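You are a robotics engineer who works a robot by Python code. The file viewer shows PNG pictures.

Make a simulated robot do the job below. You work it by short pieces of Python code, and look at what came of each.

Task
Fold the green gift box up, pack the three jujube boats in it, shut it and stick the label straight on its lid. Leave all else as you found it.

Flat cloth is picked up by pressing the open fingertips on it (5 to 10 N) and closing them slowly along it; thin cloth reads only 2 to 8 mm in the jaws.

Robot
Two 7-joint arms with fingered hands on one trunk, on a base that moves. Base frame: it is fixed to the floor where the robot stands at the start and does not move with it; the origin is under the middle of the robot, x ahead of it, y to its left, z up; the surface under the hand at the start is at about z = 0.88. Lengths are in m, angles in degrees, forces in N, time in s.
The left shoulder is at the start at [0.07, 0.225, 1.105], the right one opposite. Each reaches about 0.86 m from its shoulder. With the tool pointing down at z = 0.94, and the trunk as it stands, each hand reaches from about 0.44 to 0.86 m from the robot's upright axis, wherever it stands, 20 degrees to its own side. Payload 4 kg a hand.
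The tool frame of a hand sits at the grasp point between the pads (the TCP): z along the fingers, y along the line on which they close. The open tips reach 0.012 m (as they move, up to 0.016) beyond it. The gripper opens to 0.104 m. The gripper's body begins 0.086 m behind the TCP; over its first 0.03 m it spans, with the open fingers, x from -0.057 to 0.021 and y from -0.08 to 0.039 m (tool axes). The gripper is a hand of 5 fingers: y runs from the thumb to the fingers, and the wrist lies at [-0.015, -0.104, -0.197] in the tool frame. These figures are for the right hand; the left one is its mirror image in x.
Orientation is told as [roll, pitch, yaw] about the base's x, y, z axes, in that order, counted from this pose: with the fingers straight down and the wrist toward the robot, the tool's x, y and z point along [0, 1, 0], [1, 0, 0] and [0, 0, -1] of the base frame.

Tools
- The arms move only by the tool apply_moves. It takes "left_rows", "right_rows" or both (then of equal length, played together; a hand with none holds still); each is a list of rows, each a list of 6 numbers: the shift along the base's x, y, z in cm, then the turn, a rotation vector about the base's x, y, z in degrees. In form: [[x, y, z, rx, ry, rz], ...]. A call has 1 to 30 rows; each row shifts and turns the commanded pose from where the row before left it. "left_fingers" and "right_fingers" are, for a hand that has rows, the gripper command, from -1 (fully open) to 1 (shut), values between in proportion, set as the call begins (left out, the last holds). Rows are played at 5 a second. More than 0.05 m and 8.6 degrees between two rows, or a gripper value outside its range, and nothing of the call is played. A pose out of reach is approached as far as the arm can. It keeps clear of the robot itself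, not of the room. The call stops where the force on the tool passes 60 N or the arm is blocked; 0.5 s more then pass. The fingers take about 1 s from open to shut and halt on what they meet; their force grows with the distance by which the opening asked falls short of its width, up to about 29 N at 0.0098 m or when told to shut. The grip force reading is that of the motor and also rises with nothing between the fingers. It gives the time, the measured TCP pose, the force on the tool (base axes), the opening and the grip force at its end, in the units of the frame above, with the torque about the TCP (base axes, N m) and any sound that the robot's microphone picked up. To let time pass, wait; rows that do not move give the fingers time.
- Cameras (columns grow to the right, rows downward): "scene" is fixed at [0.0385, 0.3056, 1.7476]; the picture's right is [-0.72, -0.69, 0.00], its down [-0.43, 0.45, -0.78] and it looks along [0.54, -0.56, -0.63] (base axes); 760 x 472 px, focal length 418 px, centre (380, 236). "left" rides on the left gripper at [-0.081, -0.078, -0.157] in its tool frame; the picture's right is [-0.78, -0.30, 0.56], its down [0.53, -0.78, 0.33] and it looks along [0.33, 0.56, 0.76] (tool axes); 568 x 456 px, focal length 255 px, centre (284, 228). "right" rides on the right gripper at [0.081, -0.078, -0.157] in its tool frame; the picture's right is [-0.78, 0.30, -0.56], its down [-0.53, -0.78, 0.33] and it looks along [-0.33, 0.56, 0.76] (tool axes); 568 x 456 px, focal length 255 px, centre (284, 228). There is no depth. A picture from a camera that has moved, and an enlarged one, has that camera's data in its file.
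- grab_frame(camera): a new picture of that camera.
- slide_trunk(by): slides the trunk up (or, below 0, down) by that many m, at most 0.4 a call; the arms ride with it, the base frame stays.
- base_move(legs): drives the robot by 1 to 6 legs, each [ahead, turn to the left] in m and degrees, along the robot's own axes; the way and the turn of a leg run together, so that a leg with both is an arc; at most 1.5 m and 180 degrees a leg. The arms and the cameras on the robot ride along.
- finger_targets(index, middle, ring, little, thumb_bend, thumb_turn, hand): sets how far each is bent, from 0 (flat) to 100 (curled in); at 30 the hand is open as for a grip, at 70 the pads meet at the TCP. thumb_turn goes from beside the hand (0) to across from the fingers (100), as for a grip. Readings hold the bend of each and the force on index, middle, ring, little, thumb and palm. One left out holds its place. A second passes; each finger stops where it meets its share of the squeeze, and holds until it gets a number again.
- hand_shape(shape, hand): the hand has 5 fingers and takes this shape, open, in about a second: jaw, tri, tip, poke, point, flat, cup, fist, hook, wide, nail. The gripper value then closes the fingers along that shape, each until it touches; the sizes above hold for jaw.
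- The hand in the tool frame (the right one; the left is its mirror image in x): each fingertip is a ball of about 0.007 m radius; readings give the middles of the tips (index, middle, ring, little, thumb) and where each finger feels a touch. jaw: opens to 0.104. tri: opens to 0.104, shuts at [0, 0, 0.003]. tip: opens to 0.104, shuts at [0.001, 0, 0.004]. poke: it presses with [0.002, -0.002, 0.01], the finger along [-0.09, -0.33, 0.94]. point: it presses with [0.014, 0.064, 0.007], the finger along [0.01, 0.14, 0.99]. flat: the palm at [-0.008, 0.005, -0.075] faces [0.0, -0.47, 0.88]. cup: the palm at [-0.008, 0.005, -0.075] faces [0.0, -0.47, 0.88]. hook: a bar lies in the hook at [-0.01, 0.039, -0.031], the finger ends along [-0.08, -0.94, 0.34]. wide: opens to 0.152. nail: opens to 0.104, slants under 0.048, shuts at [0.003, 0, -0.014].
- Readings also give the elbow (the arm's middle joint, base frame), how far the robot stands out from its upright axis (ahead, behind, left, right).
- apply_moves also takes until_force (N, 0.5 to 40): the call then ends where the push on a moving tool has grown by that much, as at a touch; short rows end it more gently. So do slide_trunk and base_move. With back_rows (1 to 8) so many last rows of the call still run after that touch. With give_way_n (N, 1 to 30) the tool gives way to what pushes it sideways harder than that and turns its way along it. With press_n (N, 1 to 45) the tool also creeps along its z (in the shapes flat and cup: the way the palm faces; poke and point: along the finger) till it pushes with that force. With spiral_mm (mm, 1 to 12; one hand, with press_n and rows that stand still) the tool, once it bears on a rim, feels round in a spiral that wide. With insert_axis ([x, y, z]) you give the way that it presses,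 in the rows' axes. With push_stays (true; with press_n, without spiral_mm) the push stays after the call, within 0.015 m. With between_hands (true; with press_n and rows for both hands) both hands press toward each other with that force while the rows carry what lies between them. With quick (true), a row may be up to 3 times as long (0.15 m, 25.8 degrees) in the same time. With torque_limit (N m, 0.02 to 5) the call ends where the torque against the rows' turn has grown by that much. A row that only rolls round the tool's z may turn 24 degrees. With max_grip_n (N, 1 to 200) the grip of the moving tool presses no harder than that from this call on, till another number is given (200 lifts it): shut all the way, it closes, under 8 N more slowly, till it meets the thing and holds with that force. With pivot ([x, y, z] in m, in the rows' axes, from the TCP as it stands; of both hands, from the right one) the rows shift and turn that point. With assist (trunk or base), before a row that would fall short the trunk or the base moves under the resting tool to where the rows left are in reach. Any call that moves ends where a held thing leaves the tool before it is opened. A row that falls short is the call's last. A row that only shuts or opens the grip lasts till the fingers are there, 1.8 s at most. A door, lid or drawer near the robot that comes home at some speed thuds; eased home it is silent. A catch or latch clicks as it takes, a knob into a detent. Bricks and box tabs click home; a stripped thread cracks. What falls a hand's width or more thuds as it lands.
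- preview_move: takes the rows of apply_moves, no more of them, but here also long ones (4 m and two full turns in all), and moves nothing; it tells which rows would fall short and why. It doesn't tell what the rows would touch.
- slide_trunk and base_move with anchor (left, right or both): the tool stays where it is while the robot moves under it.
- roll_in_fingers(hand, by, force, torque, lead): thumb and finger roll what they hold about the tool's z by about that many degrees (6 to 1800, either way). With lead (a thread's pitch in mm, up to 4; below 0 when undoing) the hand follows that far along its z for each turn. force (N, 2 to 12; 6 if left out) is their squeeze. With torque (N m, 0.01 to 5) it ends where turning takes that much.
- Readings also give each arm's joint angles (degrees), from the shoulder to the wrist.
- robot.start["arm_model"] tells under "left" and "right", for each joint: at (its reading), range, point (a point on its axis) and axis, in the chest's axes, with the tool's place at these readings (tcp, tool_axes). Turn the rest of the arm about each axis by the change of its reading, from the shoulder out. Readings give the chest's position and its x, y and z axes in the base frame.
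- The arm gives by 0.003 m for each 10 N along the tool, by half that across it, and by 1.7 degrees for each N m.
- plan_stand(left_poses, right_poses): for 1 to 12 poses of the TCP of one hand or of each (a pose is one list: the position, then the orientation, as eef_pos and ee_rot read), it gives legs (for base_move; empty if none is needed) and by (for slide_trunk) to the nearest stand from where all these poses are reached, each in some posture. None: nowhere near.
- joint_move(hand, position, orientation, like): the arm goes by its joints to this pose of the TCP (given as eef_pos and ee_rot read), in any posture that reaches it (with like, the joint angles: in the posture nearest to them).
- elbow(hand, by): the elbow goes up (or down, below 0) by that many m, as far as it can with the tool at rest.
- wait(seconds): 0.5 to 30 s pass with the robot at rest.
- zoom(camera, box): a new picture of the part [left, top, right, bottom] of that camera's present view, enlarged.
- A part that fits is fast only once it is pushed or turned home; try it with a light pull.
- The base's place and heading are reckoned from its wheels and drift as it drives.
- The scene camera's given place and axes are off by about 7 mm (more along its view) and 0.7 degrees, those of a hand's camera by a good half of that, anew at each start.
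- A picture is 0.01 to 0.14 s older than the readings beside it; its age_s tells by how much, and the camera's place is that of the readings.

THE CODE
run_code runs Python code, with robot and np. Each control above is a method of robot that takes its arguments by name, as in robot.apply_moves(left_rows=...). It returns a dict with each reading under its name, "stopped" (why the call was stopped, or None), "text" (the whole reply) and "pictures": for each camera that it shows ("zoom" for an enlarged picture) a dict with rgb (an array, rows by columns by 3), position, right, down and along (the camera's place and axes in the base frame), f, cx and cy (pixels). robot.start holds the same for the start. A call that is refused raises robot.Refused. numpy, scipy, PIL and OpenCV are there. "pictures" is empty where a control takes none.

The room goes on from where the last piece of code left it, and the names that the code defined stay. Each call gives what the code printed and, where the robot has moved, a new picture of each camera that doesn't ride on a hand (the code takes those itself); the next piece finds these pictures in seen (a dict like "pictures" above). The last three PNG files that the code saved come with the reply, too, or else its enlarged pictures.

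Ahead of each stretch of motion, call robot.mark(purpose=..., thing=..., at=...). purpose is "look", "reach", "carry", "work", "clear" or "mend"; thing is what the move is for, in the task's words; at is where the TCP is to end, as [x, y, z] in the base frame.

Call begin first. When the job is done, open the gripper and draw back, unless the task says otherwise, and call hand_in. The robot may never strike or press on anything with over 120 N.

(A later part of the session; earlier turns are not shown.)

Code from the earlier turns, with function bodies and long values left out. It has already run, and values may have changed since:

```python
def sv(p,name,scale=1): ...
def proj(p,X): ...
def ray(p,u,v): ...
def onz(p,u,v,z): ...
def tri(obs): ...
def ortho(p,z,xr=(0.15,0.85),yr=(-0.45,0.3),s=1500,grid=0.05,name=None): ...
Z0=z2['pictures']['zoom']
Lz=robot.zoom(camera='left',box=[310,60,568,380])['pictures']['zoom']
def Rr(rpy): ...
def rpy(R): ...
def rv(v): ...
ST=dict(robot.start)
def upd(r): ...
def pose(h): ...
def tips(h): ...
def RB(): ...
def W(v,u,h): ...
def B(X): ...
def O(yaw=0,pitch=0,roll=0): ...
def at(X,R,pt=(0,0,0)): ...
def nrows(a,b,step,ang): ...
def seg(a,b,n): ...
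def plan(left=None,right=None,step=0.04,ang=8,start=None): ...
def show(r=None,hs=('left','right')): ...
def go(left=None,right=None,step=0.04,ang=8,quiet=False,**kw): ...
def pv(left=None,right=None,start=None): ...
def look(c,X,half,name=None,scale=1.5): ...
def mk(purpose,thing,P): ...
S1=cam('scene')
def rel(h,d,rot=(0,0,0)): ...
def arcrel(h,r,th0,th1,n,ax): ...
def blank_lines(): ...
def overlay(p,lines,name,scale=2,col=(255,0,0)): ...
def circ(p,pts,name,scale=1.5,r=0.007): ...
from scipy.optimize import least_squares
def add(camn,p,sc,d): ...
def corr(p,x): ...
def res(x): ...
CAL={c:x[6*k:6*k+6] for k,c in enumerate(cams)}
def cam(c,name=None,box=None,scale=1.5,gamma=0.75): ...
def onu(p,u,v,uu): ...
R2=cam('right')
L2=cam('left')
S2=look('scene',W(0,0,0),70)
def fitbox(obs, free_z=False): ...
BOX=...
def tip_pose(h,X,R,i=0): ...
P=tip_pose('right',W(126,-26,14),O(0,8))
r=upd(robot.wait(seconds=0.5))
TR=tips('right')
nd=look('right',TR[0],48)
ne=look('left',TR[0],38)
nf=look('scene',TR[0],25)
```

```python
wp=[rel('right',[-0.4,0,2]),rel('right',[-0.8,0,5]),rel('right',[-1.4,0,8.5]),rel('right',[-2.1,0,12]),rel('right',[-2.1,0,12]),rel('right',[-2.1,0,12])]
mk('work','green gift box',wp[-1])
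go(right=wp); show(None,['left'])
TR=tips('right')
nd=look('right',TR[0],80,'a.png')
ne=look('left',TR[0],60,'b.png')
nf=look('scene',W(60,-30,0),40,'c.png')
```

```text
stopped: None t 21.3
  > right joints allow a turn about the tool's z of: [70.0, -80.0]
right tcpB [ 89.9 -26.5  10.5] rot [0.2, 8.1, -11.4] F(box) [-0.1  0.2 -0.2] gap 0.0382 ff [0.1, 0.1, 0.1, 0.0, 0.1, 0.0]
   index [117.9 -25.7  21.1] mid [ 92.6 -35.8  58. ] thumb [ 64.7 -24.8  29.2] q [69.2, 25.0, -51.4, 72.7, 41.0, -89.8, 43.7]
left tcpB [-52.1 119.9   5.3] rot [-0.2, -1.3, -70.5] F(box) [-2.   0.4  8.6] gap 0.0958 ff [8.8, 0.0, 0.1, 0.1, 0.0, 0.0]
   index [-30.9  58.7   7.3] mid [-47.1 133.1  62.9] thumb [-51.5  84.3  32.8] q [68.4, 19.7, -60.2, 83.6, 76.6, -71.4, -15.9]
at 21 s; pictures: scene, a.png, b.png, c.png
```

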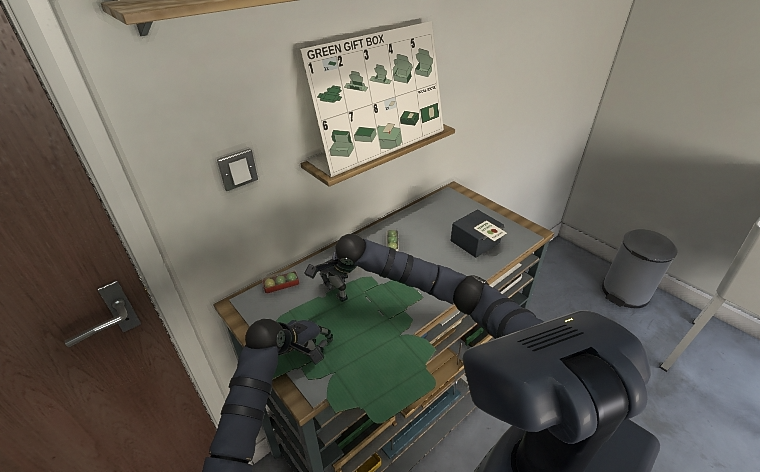

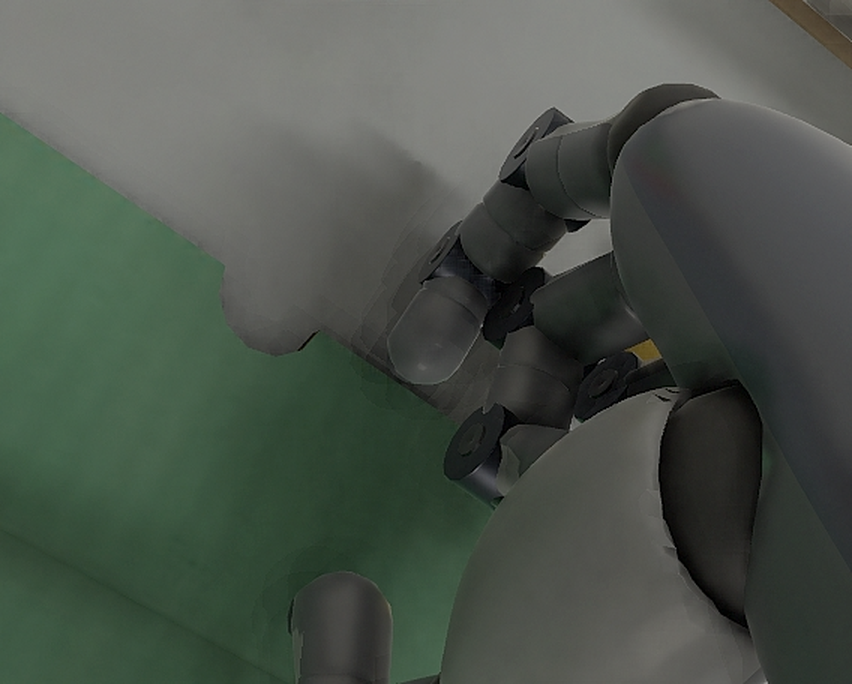

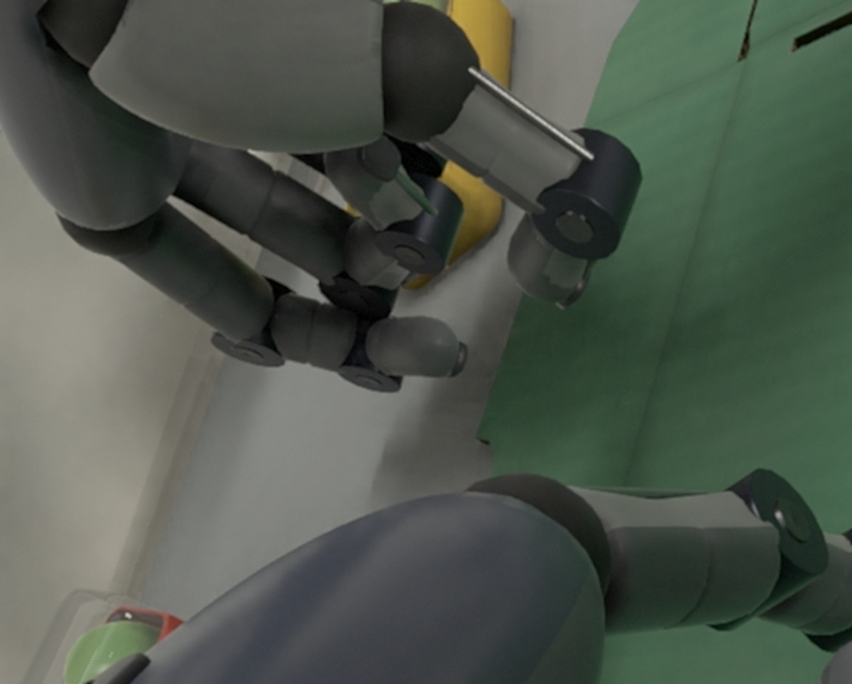

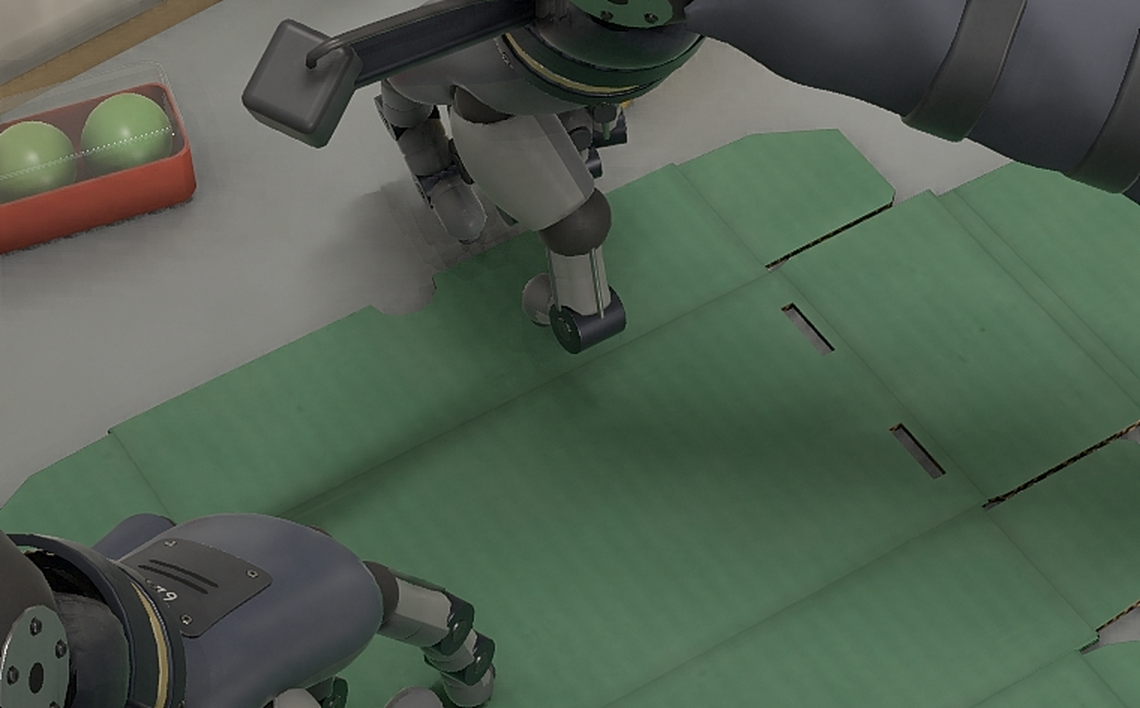

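```python
zt=BOX['c'][2]-0.003
Lzc=corr(Lz,CAL['left']); Z0c=corr(Z0,CAL['scene'])
for n,(p,u,v) in dict(FL=(Lzc,592/2,765/2),BL=(Lzc,361/2,170/2),L1=(Lzc,503/2,535/2),F1=(Lzc,757/2,712/2),FLs=(Z0c,241,441),BLs=(Z0c,72,204),Fs=(Z0c,742,66),Fs2=(Z0c,500,238)).items(): print(n,np.round(onz(p,u,v,zt),4))
S2=look('scene',W(0,0,0),70); overlay(S2,blank_lines(),'b.png',1.5)
ortho(corr(S1,CAL['scene']),zt,xr=(0.3,1.0),yr=(-1.0,0.25),s=900,name='a.png')
```

```text
FL [0.4774 0.0921 0.8875]
BL [0.9064 0.0492 0.8875]
L1 [0.5928 0.0804 0.8875]
F1 [0.4708 0.0226 0.8875]
FLs [0.4693 0.1022 0.8875]
BLs [0.9122 0.0526 0.8875]
Fs [ 0.3722 -0.8804  0.8875]
Fs2 [ 0.4396 -0.3074  0.8875]
at 21 s; pictures: b.png, a.png
```

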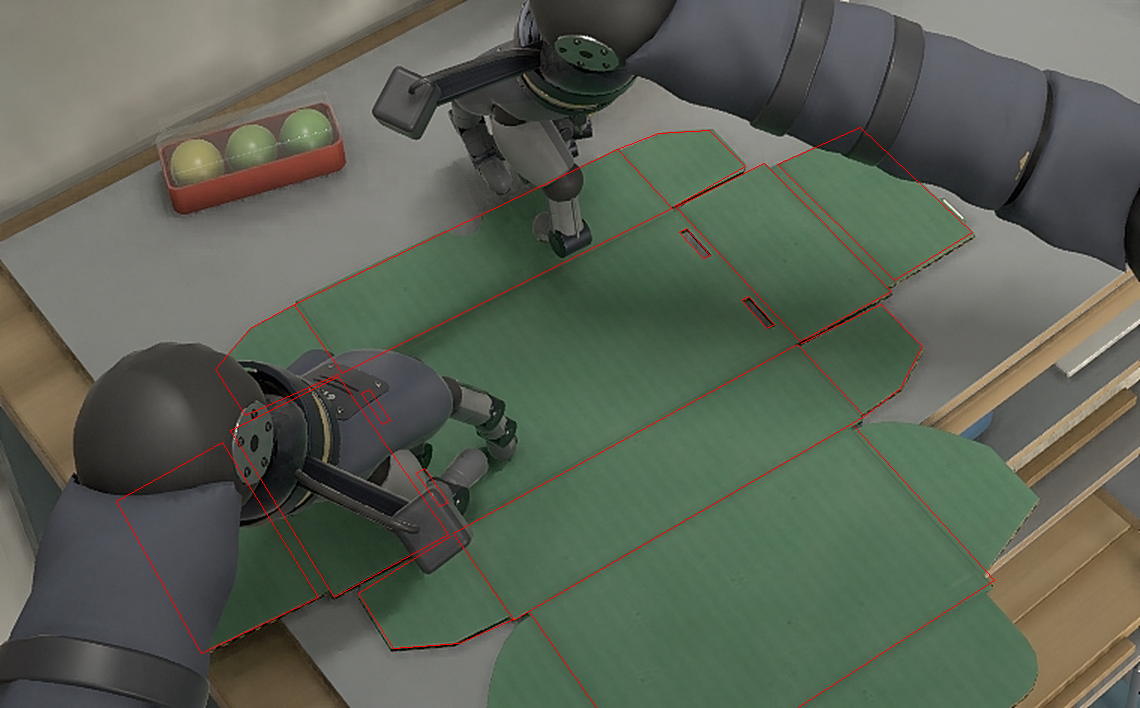

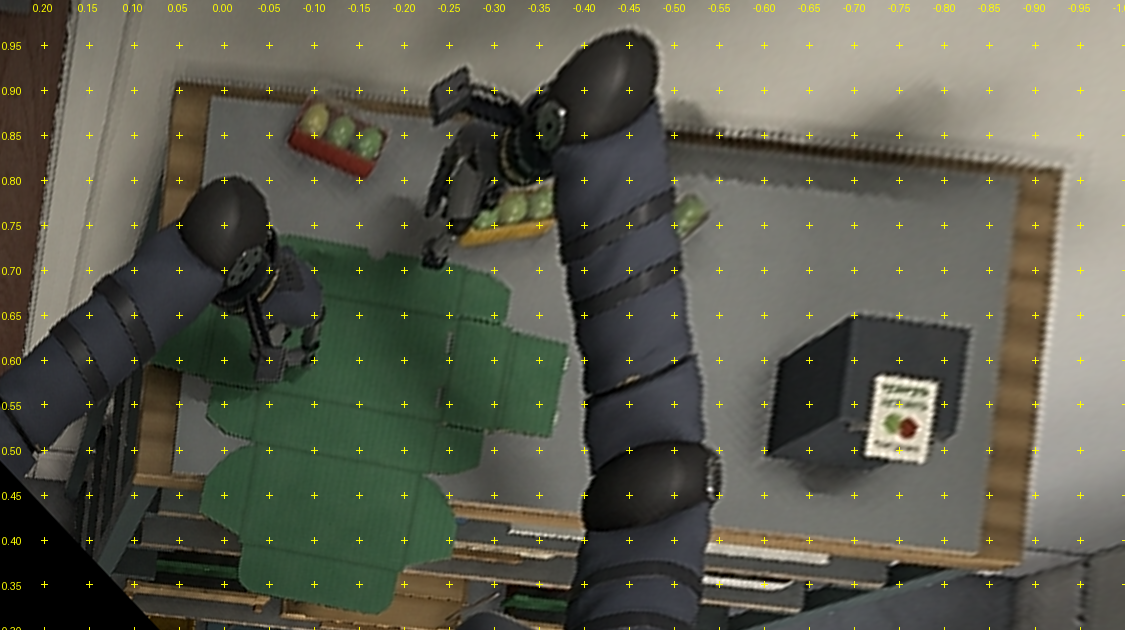

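```python
PTR=np.array([0.0143,0.0593,0.0027]); FLT=np.array([-0.018,0.106,-0.025])
D=np.array([-0.027,0.165,0])
Rw=[rel('right',[-15,-10,35]),at(W(30,-70,45),O(88),PTR)]
pv(right=Rw+[at(W(30,-70,7),O(88),PTR),at(W(30,-70,7)+D,O(88),PTR)])
Lw=[rel('left',[-15,25,35]),at(W(-170,150,70)+D,O(-75,-15),FLT),at(W(-195,190,-15)+D,O(-80,-25),FLT)]
pv(left=Lw+[at(W(-195,70,-15)+D,O(-80,-25),FLT),at(W(-130,70,60)+D,O(-70,-15),FLT),at(W(-35,70,50)+D,O(-55,0),FLT)])
pv(left=[at(W(125,96,30)+D,O(-10,25),[0,0.027,-0.0146]),at(W(108,96,-10)+D,O(-10,25),[0,0.027,-0.0146]),at(W(40,96,48)+D,O(-10,25),[0,0.027,-0.0146])])
```

```text
every row is in reach
right fingertips at the last pose, as now bent (base frame): [[0.594, -0.092, 0.912], [0.597, -0.123, 0.945], [0.612, -0.13, 0.953], [0.622, -0.134, 0.96], [0.582, -0.143, 0.913]]
every row is in reach
left fingertips at the last pose, as now bent (base frame): [[0.542, 0.135, 0.907], [0.537, 0.208, 0.966], [0.55, 0.216, 0.972], [0.561, 0.221, 0.976], [0.526, 0.162, 0.935]]
every row is in reach
left fingertips at the last pose, as now bent (base frame): [[0.653, 0.082, 0.902], [0.627, 0.118, 0.984], [0.633, 0.132, 0.991], [0.639, 0.142, 0.994], [0.636, 0.084, 0.94]]
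at 21 s; pictures: scene
```

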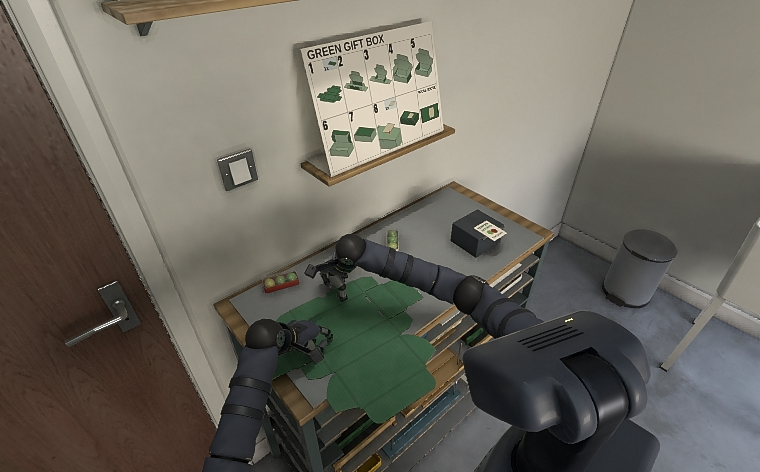

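```python
Rw=[rel('right',[-15,-10,30]),at(W(45,-62,55),O(65),PTR),at(W(30,-70,35),O(88),PTR)]
mk('reach','green gift box',Rw[-1])
go(left=Lw,right=Rw)
r=upd(robot.hand_shape(shape='point',hand='right'))
r=upd(robot.finger_targets(index=0,hand='left'))
print(ST['left_fingertips'],ST['left_bend'])
mk('work','green gift box',rel('right',[0,0,-28]))
go(right=[rel('right',[0,0,-36])],step=0.006,until_force=3)
cam('left','a.png');cam('right','b.png')
```

```text
stopped: None t 25.2
  > left joints allow a turn about the tool's z of: [100.0, -70.0]
  > right joints allow a turn about the tool's z of: [230.0, -40.0]
left tcpB [-249.7  432.7  -89.9] rot [-0.1, -23.8, -91.6] F(box) [0.2 0.2 0.2] gap 0.0958 ff [0.0, 0.0, 0.0, 0.0, 0.0, 0.0]
   index [-253.   373.5  -63.8] mid [-244.2  464.3  -40. ] thumb [-264.3  411.9  -52.7] q [28.8, 64.7, -34.9, 81.8, 129.8, -82.6, -93.1]
right tcpB [  41.5 -130.5   33.9] rot [-0.2, -0.2, 76.4] F(box) [0.3 0.1 0.4] gap 0.0392 ff [0.1, 0.0, 0.0, 0.1, 0.0, 0.0]
   index [  39.8 -103.9   48.1] mid [  50.3 -135.    81.4] thumb [  38.6 -158.    48.7] q [66.2, 39.3, -38.2, 65.2, 89.3, -94.1, -58.1]
[[-0.0108, 0.0931, -0.0199], [0.0109, -0.0074, -0.0578], [0.0251, -0.0105, -0.0636], [0.0373, -0.0097, -0.0673], [-0.018, 0.0314, -0.0267]] [2.0, 100.0, 100.0, 100.0, 99.0, 87.0]
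stopped: stopped in row 6 (right hand): the force on the tool changed by as much as was asked; the commanded pose now lies on the row's line, as far along as the tool got t 30.2
  > right joints allow a turn about the tool's z of: [230.0, -50.0]
  > stopped in row 6 (right hand): the force on the tool changed by as much as was asked; the commanded pose now lies on the row's line, as far along as the tool got
right tcpB [  41.2 -129.9    6.9] rot [-0.3, -0.3, 76.4] F(box) [ 0.  -0.6  1.1] gap 0.0 ff [1.6, 0.0, 0.1, 0.1, 0.0, 0.0]
   index [ 29.6 -66.1   6.8] mid [  50.5 -137.3   62.8] thumb [ 23.8 -98.6  34.2] q [63.2, 39.3, -37.9, 65.1, 88.8, -91.9, -60.0]
at 30 s; pictures: scene, a.png, b.png
```

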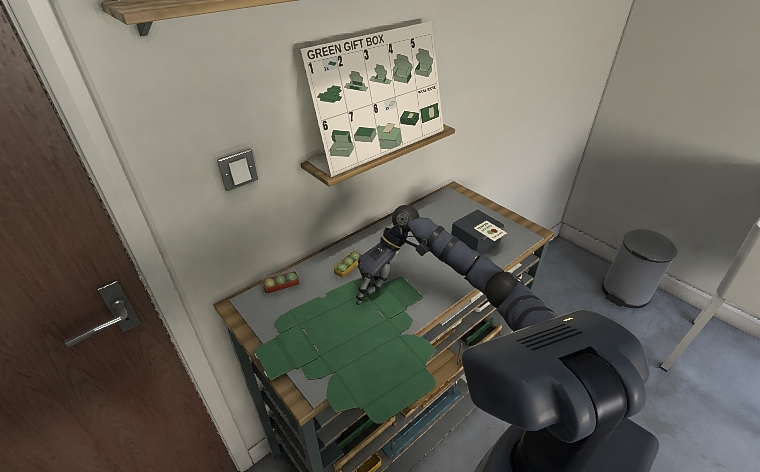

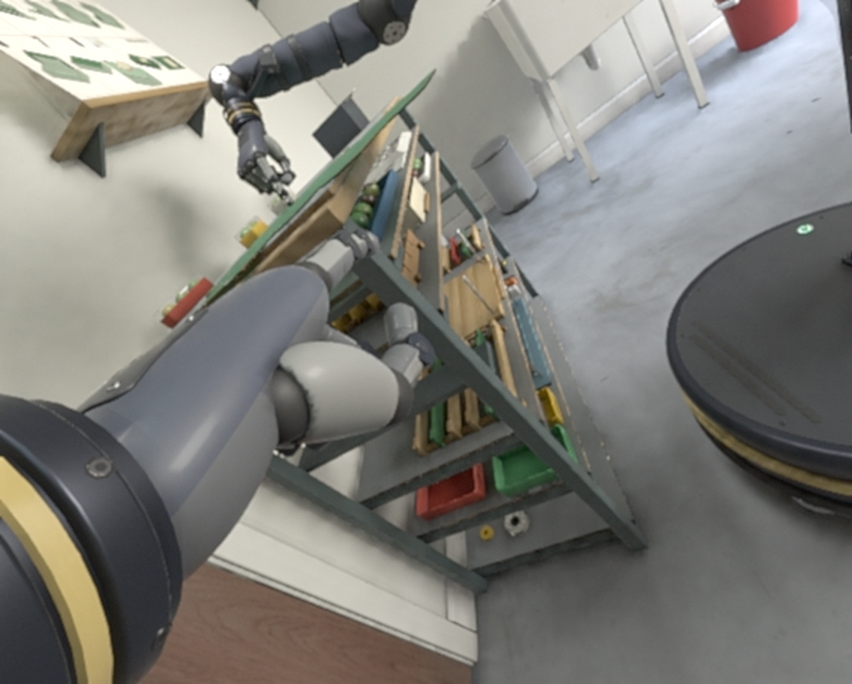

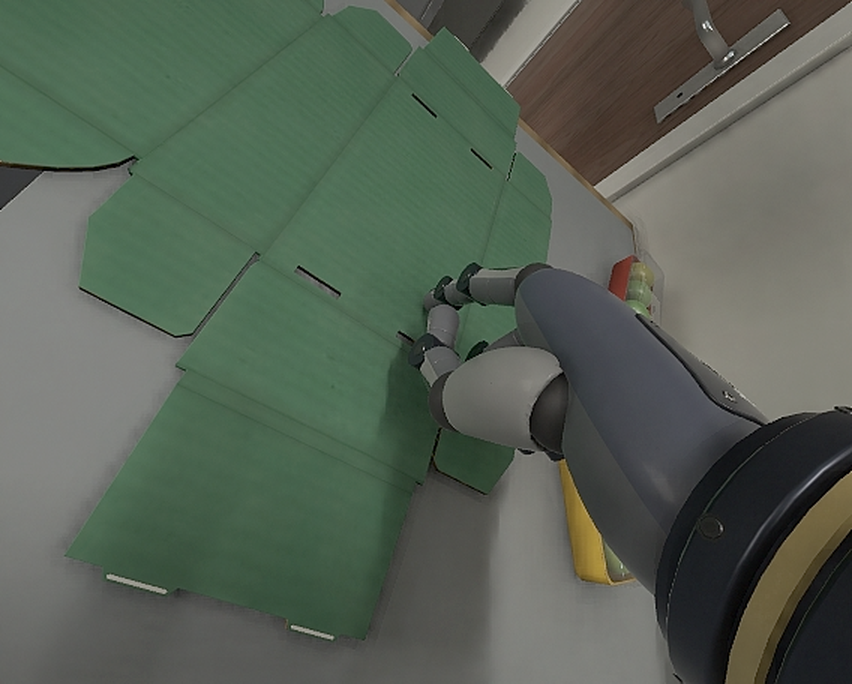

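```python
p,R=pose('right'); mk('carry','green gift box',p+D)
rows=[[0]*6]*2+seg((p,R),(p+D,R),10)+[[0]*6]
r=upd(robot.apply_moves(right_rows=rows,press_n=7,push_stays=True)); show(r,['right'])
BOX['c']=BOX['c']+D
R3=cam('right');S3=look('scene',W(-40,0,0),80)
overlay(R3,blank_lines(),'a.png');overlay(S3,blank_lines(),'b.png',1.5)
```

```text
stopped: None t 33.3
  > right joints allow a turn about the tool's z of: [210.0, -90.0]
right tcpB [-17.3  25.8   5.8] rot [-0.2, -0.3, 76.4] F(box) [-0.7 -0.2  2.3] gap 0.096 ff [1.9, 0.0, 0.1, 0.0, 0.0, 0.0]
   index [-28.6  89.4   7.3] mid [-8.  18.4 61.7] thumb [-34.7  57.   33.1] q [60.4, 28.9, -42.4, 82.0, 80.8, -85.4, -37.5]
at 33 s; pictures: scene, a.png, b.png
```

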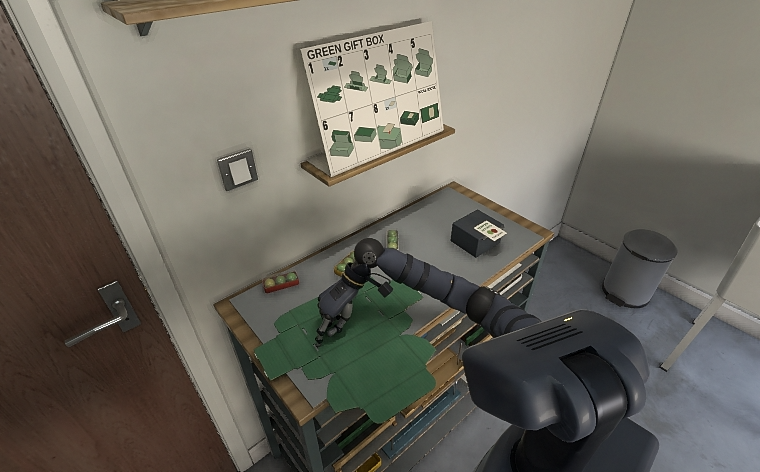

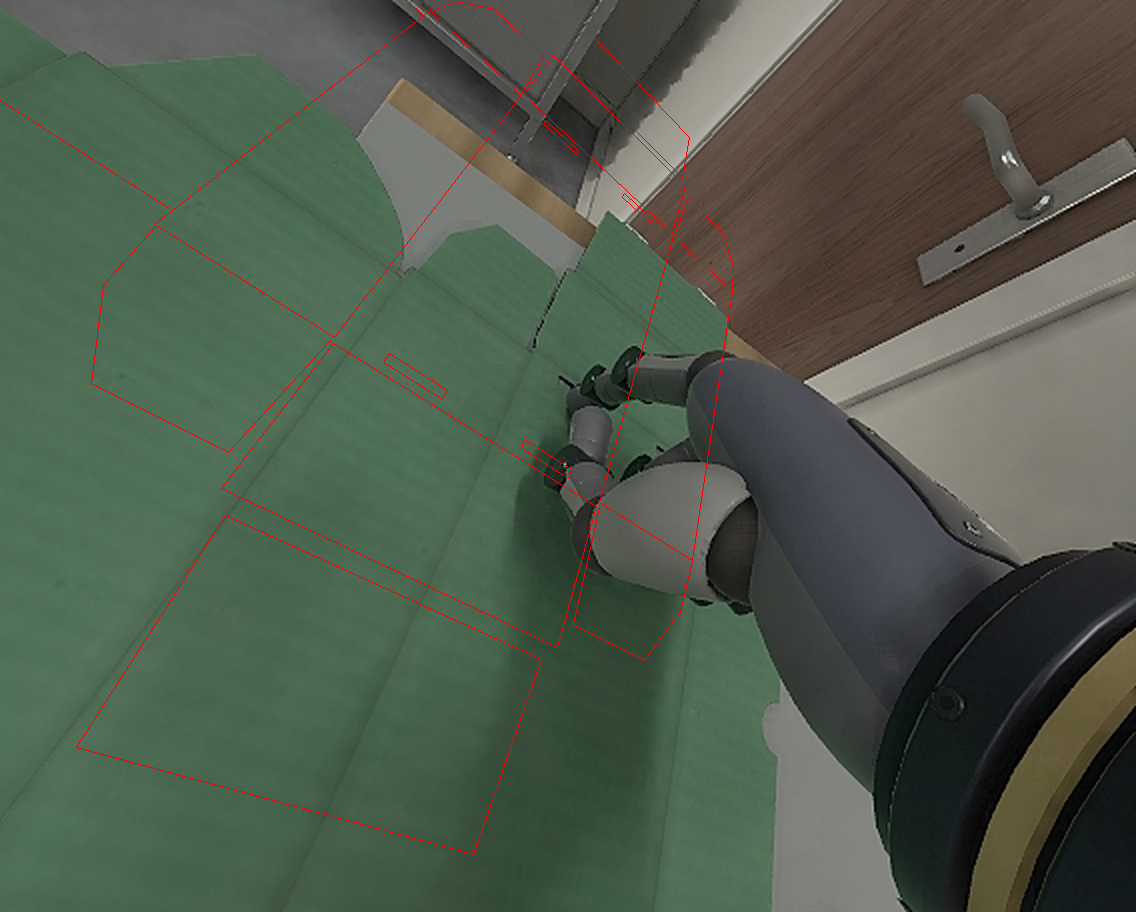

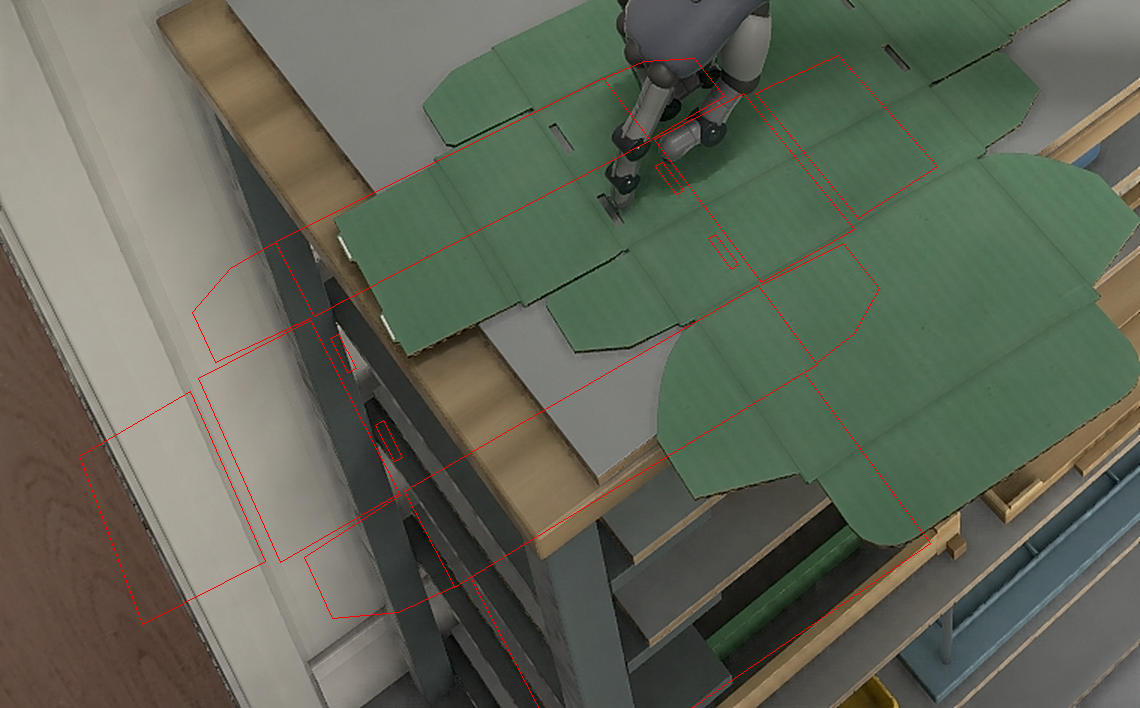

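```python
BOX['c']=BOX['c']-D
overlay(S3,blank_lines(),'b.png',1.5)
FR=np.array([0.0108,0.0931,-0.0199]); FL=np.array([-0.0108,0.0931,-0.0199])
P=at(W(22,-68,18),O(88,10),FR)
mk('mend','green gift box',P)
r=upd(robot.finger_targets(index=0,hand='right'))
go(right=[at(W(-18,85,32),O(88,4),FR),P],quiet=True)
go(right=[rel('right',[0,0,-18])],step=0.005,until_force=3)
r=upd(robot.apply_moves(right_rows=[[0]*6]*4+[list(D/np.linalg.norm(D)*0.7)+[0,0,0]]*3,press_n=6,insert_axis=[0,0,-1],push_stays=True)); show(r,['right'])
R3=cam('right');S3=look('scene',W(-40,0,0),80)
overlay(R3,blank_lines(),'a.png');overlay(S3,blank_lines(),'c.png',1.5)
```

```text
stopped: stopped in row 4 (right hand): the force on the tool changed by as much as was asked; the commanded pose now lies on the row's line, as far along as the tool got t 37.7
  > right joints allow a turn about the tool's z of: [230.0, -50.0]
  > stopped in row 4 (right hand): the force on the tool changed by as much as was asked; the commanded pose now lies on the row's line, as far along as the tool got
right tcpB [  29.8 -163.    -1.7] rot [0.2, 9.8, 75.9] F(box) [ 0.9 -0.2  2.8] gap 0.0497 ff [2.7, 0.0, 0.0, 0.0, 0.0, 0.0]
   index [ 21.7 -63.7   4.4] mid [  40.  -160.6   54.5] thumb [  13.2 -127.2   20. ] q [63.3, 41.6, -40.0, 69.2, 82.8, -96.2, -57.2]
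stopped: None t 39.6
  > right joints allow a turn about the tool's z of: [230.0, -60.0]
right tcpB [  23.  -144.4   -4.8] rot [0.2, 9.5, 76.0] F(box) [ 0.6 -1.7  2. ] gap 0.0533 ff [2.1, 0.0, 0.1, 0.0, 0.0, 0.0]
   index [  9.8 -40.7   7.9] mid [  33.  -142.3   51.5] thumb [   6.2 -108.8   17. ] q [62.0, 40.7, -40.0, 72.0, 82.5, -95.2, -54.3]
at 40 s; pictures: scene, b.png, a.png, c.png
```

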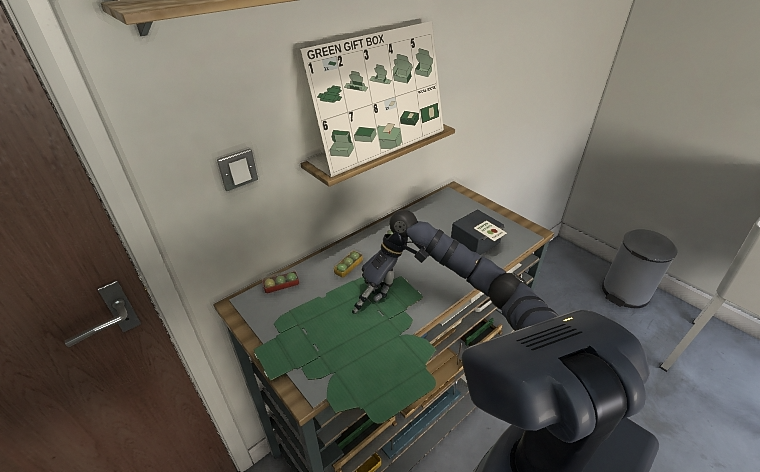

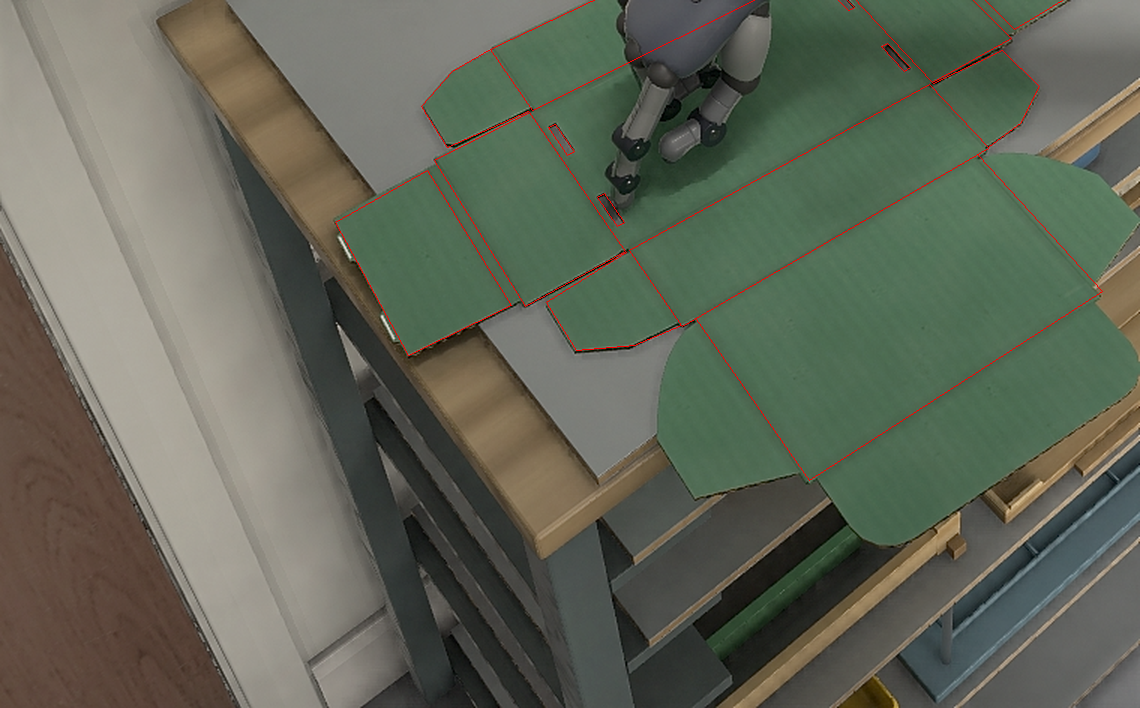

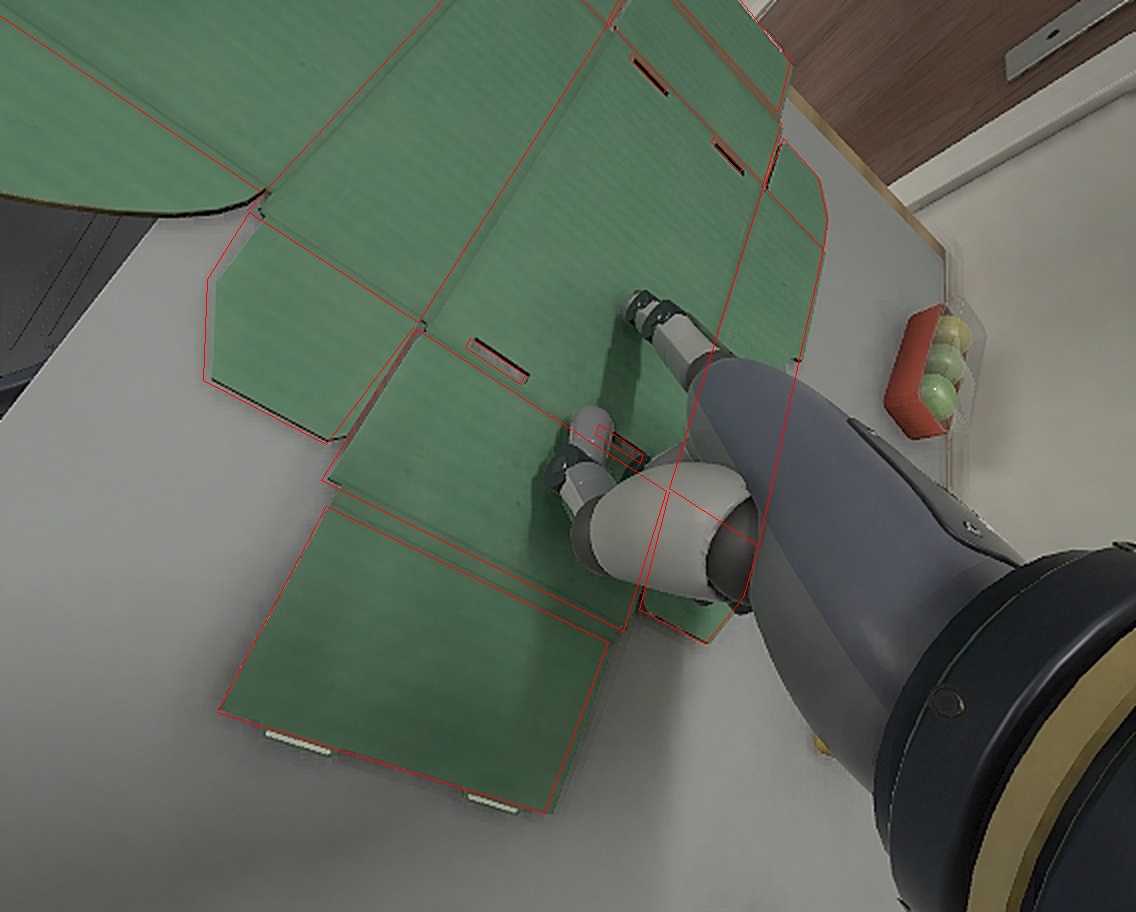

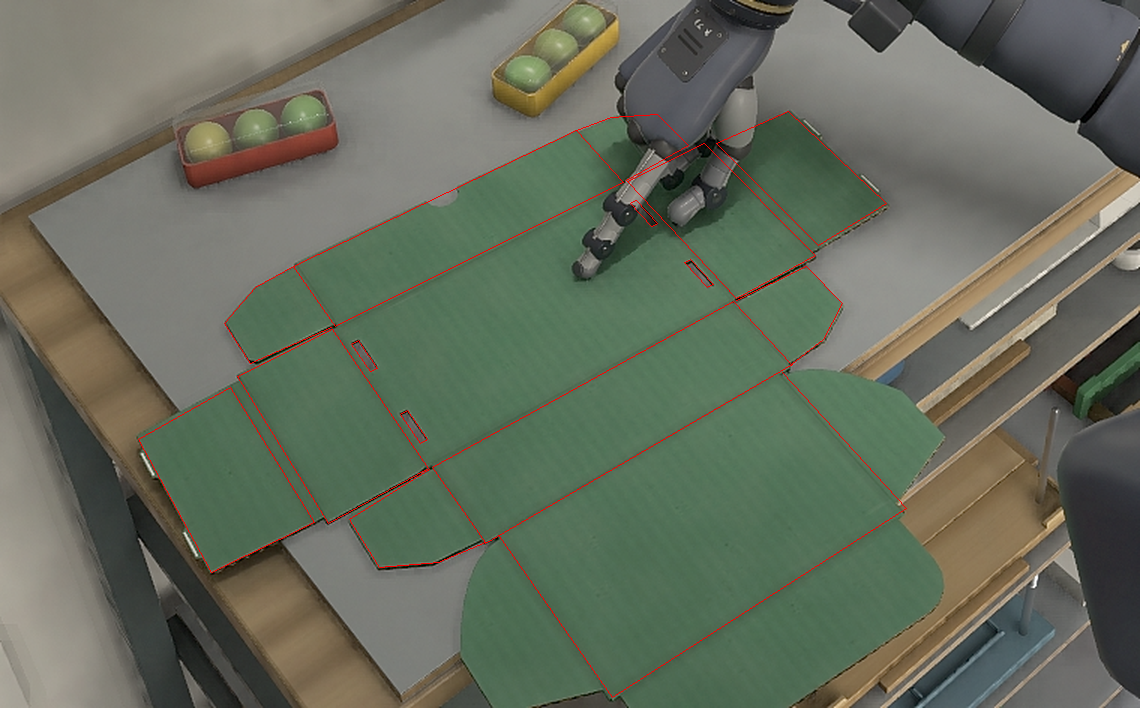

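```python
def arcpt(v0,sgn,r,th): # point at radius r, angle th from flat; wall extends to sgn*v when flat
    return v0+sgn*r*np.cos(np.radians(th)), r*np.sin(np.radians(th))
pre=[at(W(-243,120,-18),O(-55,-25),FL)]
ins=[at(W(-241,72,-18),O(-55,-25),FL)]
ph1=[]
for th,yw,pt in ((5,-55,-25),(20,-52,-22),(35,-48,-19),(50,-42,-16),(65,-36,-14)):
    v,h=arcpt(-59.5,-1,180,th); ph1.append(at(W(v,74,h),O(yw,pt),FL))
v,h=arcpt(-59.5,-1,48,72); ph2=[at(W(v,82,h),O(-33,-12),FL)]
ph3=[]
for th in (90,108):
    v,h=arcpt(-59.5,-1,48,th); ph3.append(at(W(v,82,h),O(-33,-12),FL))
pv(left=pre+ins+ph1+ph2+ph3)
```

```text
every row is in reach
left fingertips at the last pose, as now bent (base frame): [[0.575, -0.059, 0.943], [0.514, 0.032, 0.953], [0.522, 0.045, 0.959], [0.53, 0.055, 0.963], [0.526, -0.019, 0.932]]
at 40 s; pictures: scene
```

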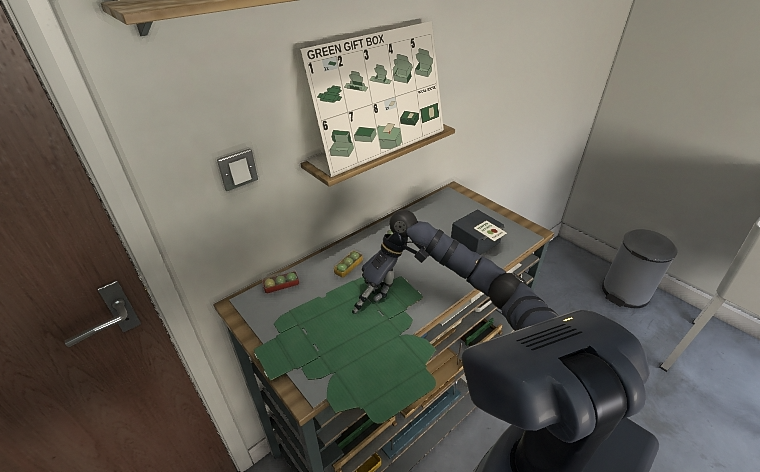

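```python
PTR=np.array([0.0143,0.062,0.001])
def hold(h,n=9):
    go(**{h:[rel(h,[0,0,-30])]},step=0.006,until_force=4,quiet=True)
    r=upd(robot.apply_moves(**{h+'_rows':[[0]*6]*3},press_n=n,insert_axis=[0,0,-1],push_stays=True)); show(r,[h])
mk('reach','green gift box',ins[0])
go(left=[at(W(-250,250,-18),O(-65,-25),FL)]+pre,right=[rel('right',[3,0,14]),at(W(28,-66,18),O(88),PTR)],quiet=True)
r=upd(robot.hand_shape(shape='point',hand='right'))
hold('right')
go(left=ins)
cam('left','a.png');look('scene',W(-120,0,0),80,'b.png')
```

```text
stopped: None t 44.7
  > right joints allow a turn about the tool's z of: [230.0, -50.0]
right tcpB [  39.3 -125.8    6. ] rot [-0.6, -0.1, 76.2] F(box) [ 1.4 -0.8  6.4] gap 0.0961 ff [7.2, 0.0, 0.1, 0.0, 0.0, 0.1]
   index [ 27.8 -62.1   6.2] mid [  48.3 -133.    62. ] thumb [ 21.9 -94.4  33.1] q [61.5, 38.7, -35.6, 66.8, 86.9, -92.4, -59.0]
stopped: None t 45.6
  > left joints allow a turn about the tool's z of: [270.0, -40.0]
left tcpB [-276.   140.2  -76.7] rot [0.1, -24.8, -66.5] F(box) [ 0.5 -0.1  0.4] gap 0.0504 ff [0.3, 0.0, 0.0, 0.0, 0.1, 0.0]
   index [-241.6   70.7  -13.4] mid [-285.   171.8  -27.3] thumb [-280.8  115.7  -39.3] q [20.2, 54.3, -49.5, 134.9, 54.0, -36.1, -4.8]
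at 46 s; pictures: scene, a.png, b.png
```

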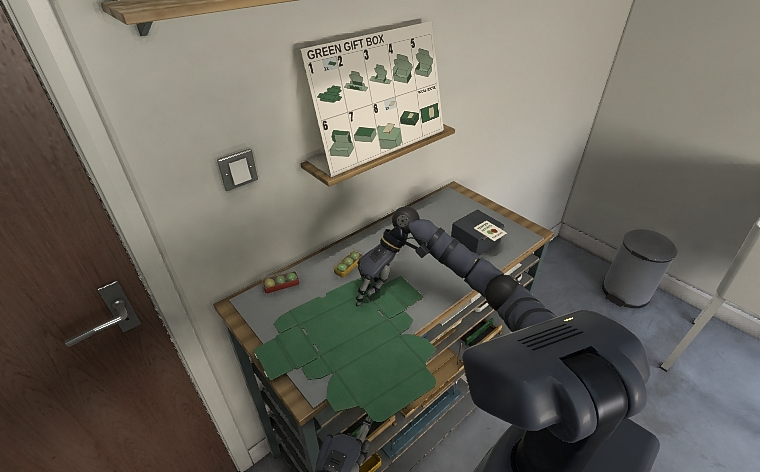

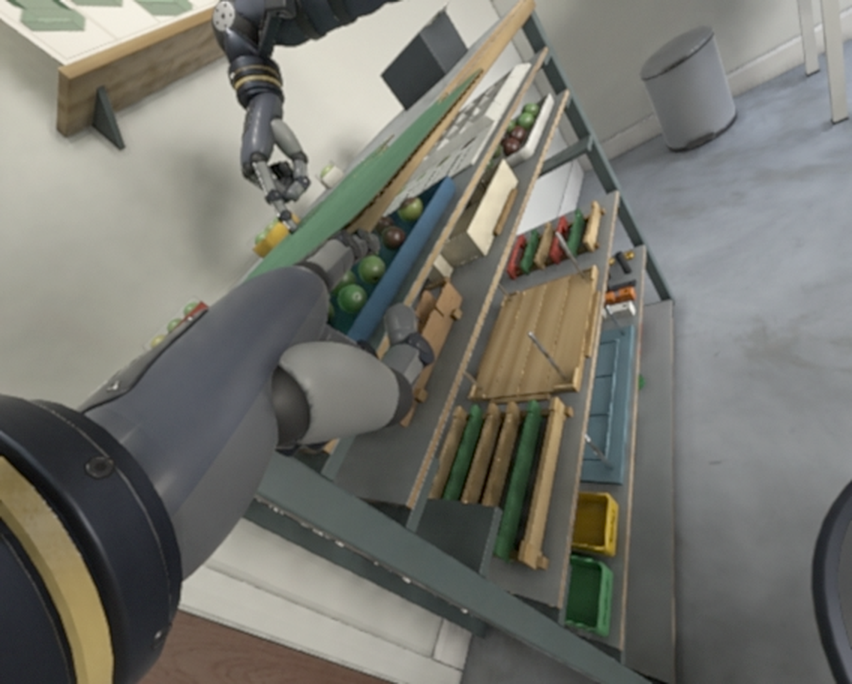

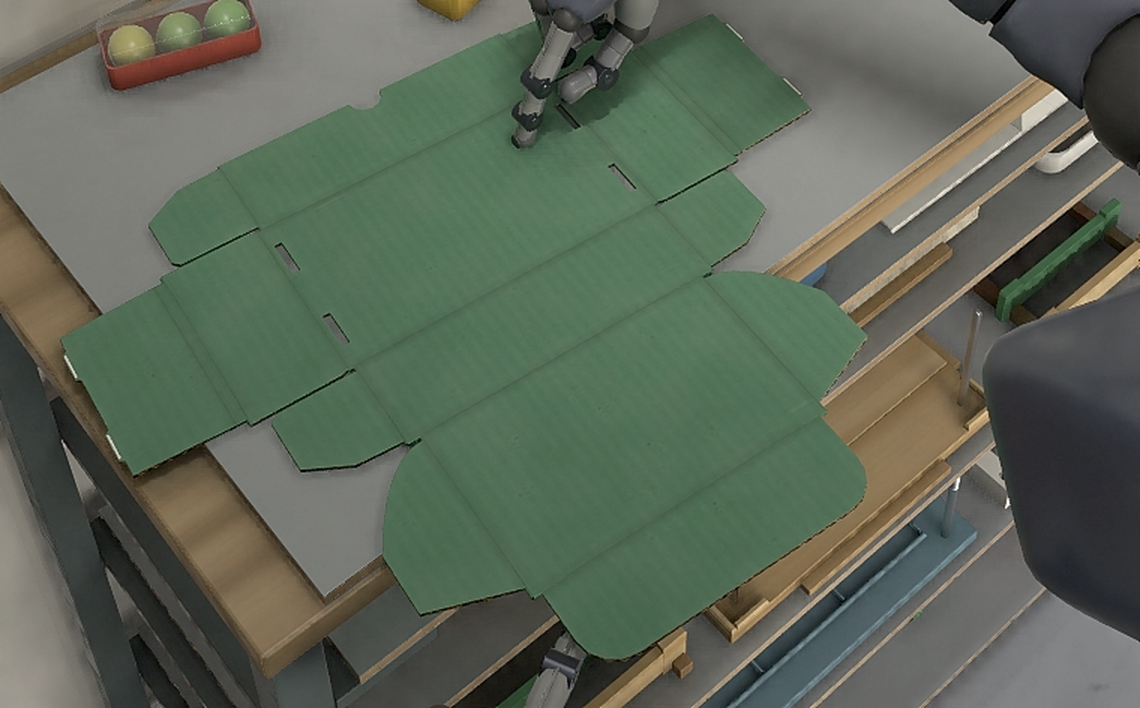

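```python
mk('work','green gift box',ph1[3])
go(left=ph1[:4],step=0.025); show(None,['right'])
Lp=cam('left','a.png');Sp=look('scene',W(-60,0,50),80,'b.png');Rp=cam('right','c.png')
```

```text
stopped: None t 47.9
  > left joints allow a turn about the tool's z of: [220.0, -110.0]
left tcpB [-230.3  135.6   94. ] rot [-0.1, -16.4, -53.8] F(box) [-0.5  1.  -0.1] gap 0.0572 ff [1.3, 0.0, 0.0, 0.0, 0.0, 0.0]
   index [-173.    65.4  154.9] mid [-240.2  159.4  147.4] thumb [-225.6  107.1  128.5] q [55.3, 39.0, -43.0, 138.5, 61.0, -77.9, 28.1]
right tcpB [  38.5 -126.3    7.8] rot [-0.6, -0.7, 76.1] F(box) [ 1.9 -0.3  9.6] gap 0.0 ff [8.7, 0.0, 0.0, 0.0, 0.0, 0.1]
   index [ 27.1 -62.6   8.7] mid [  47.4 -134.1   63.7] thumb [ 21.1 -95.1  35.2] q [61.6, 38.6, -35.4, 66.5, 87.2, -92.4, -59.1]
at 48 s; pictures: scene, a.png, b.png, c.png
```

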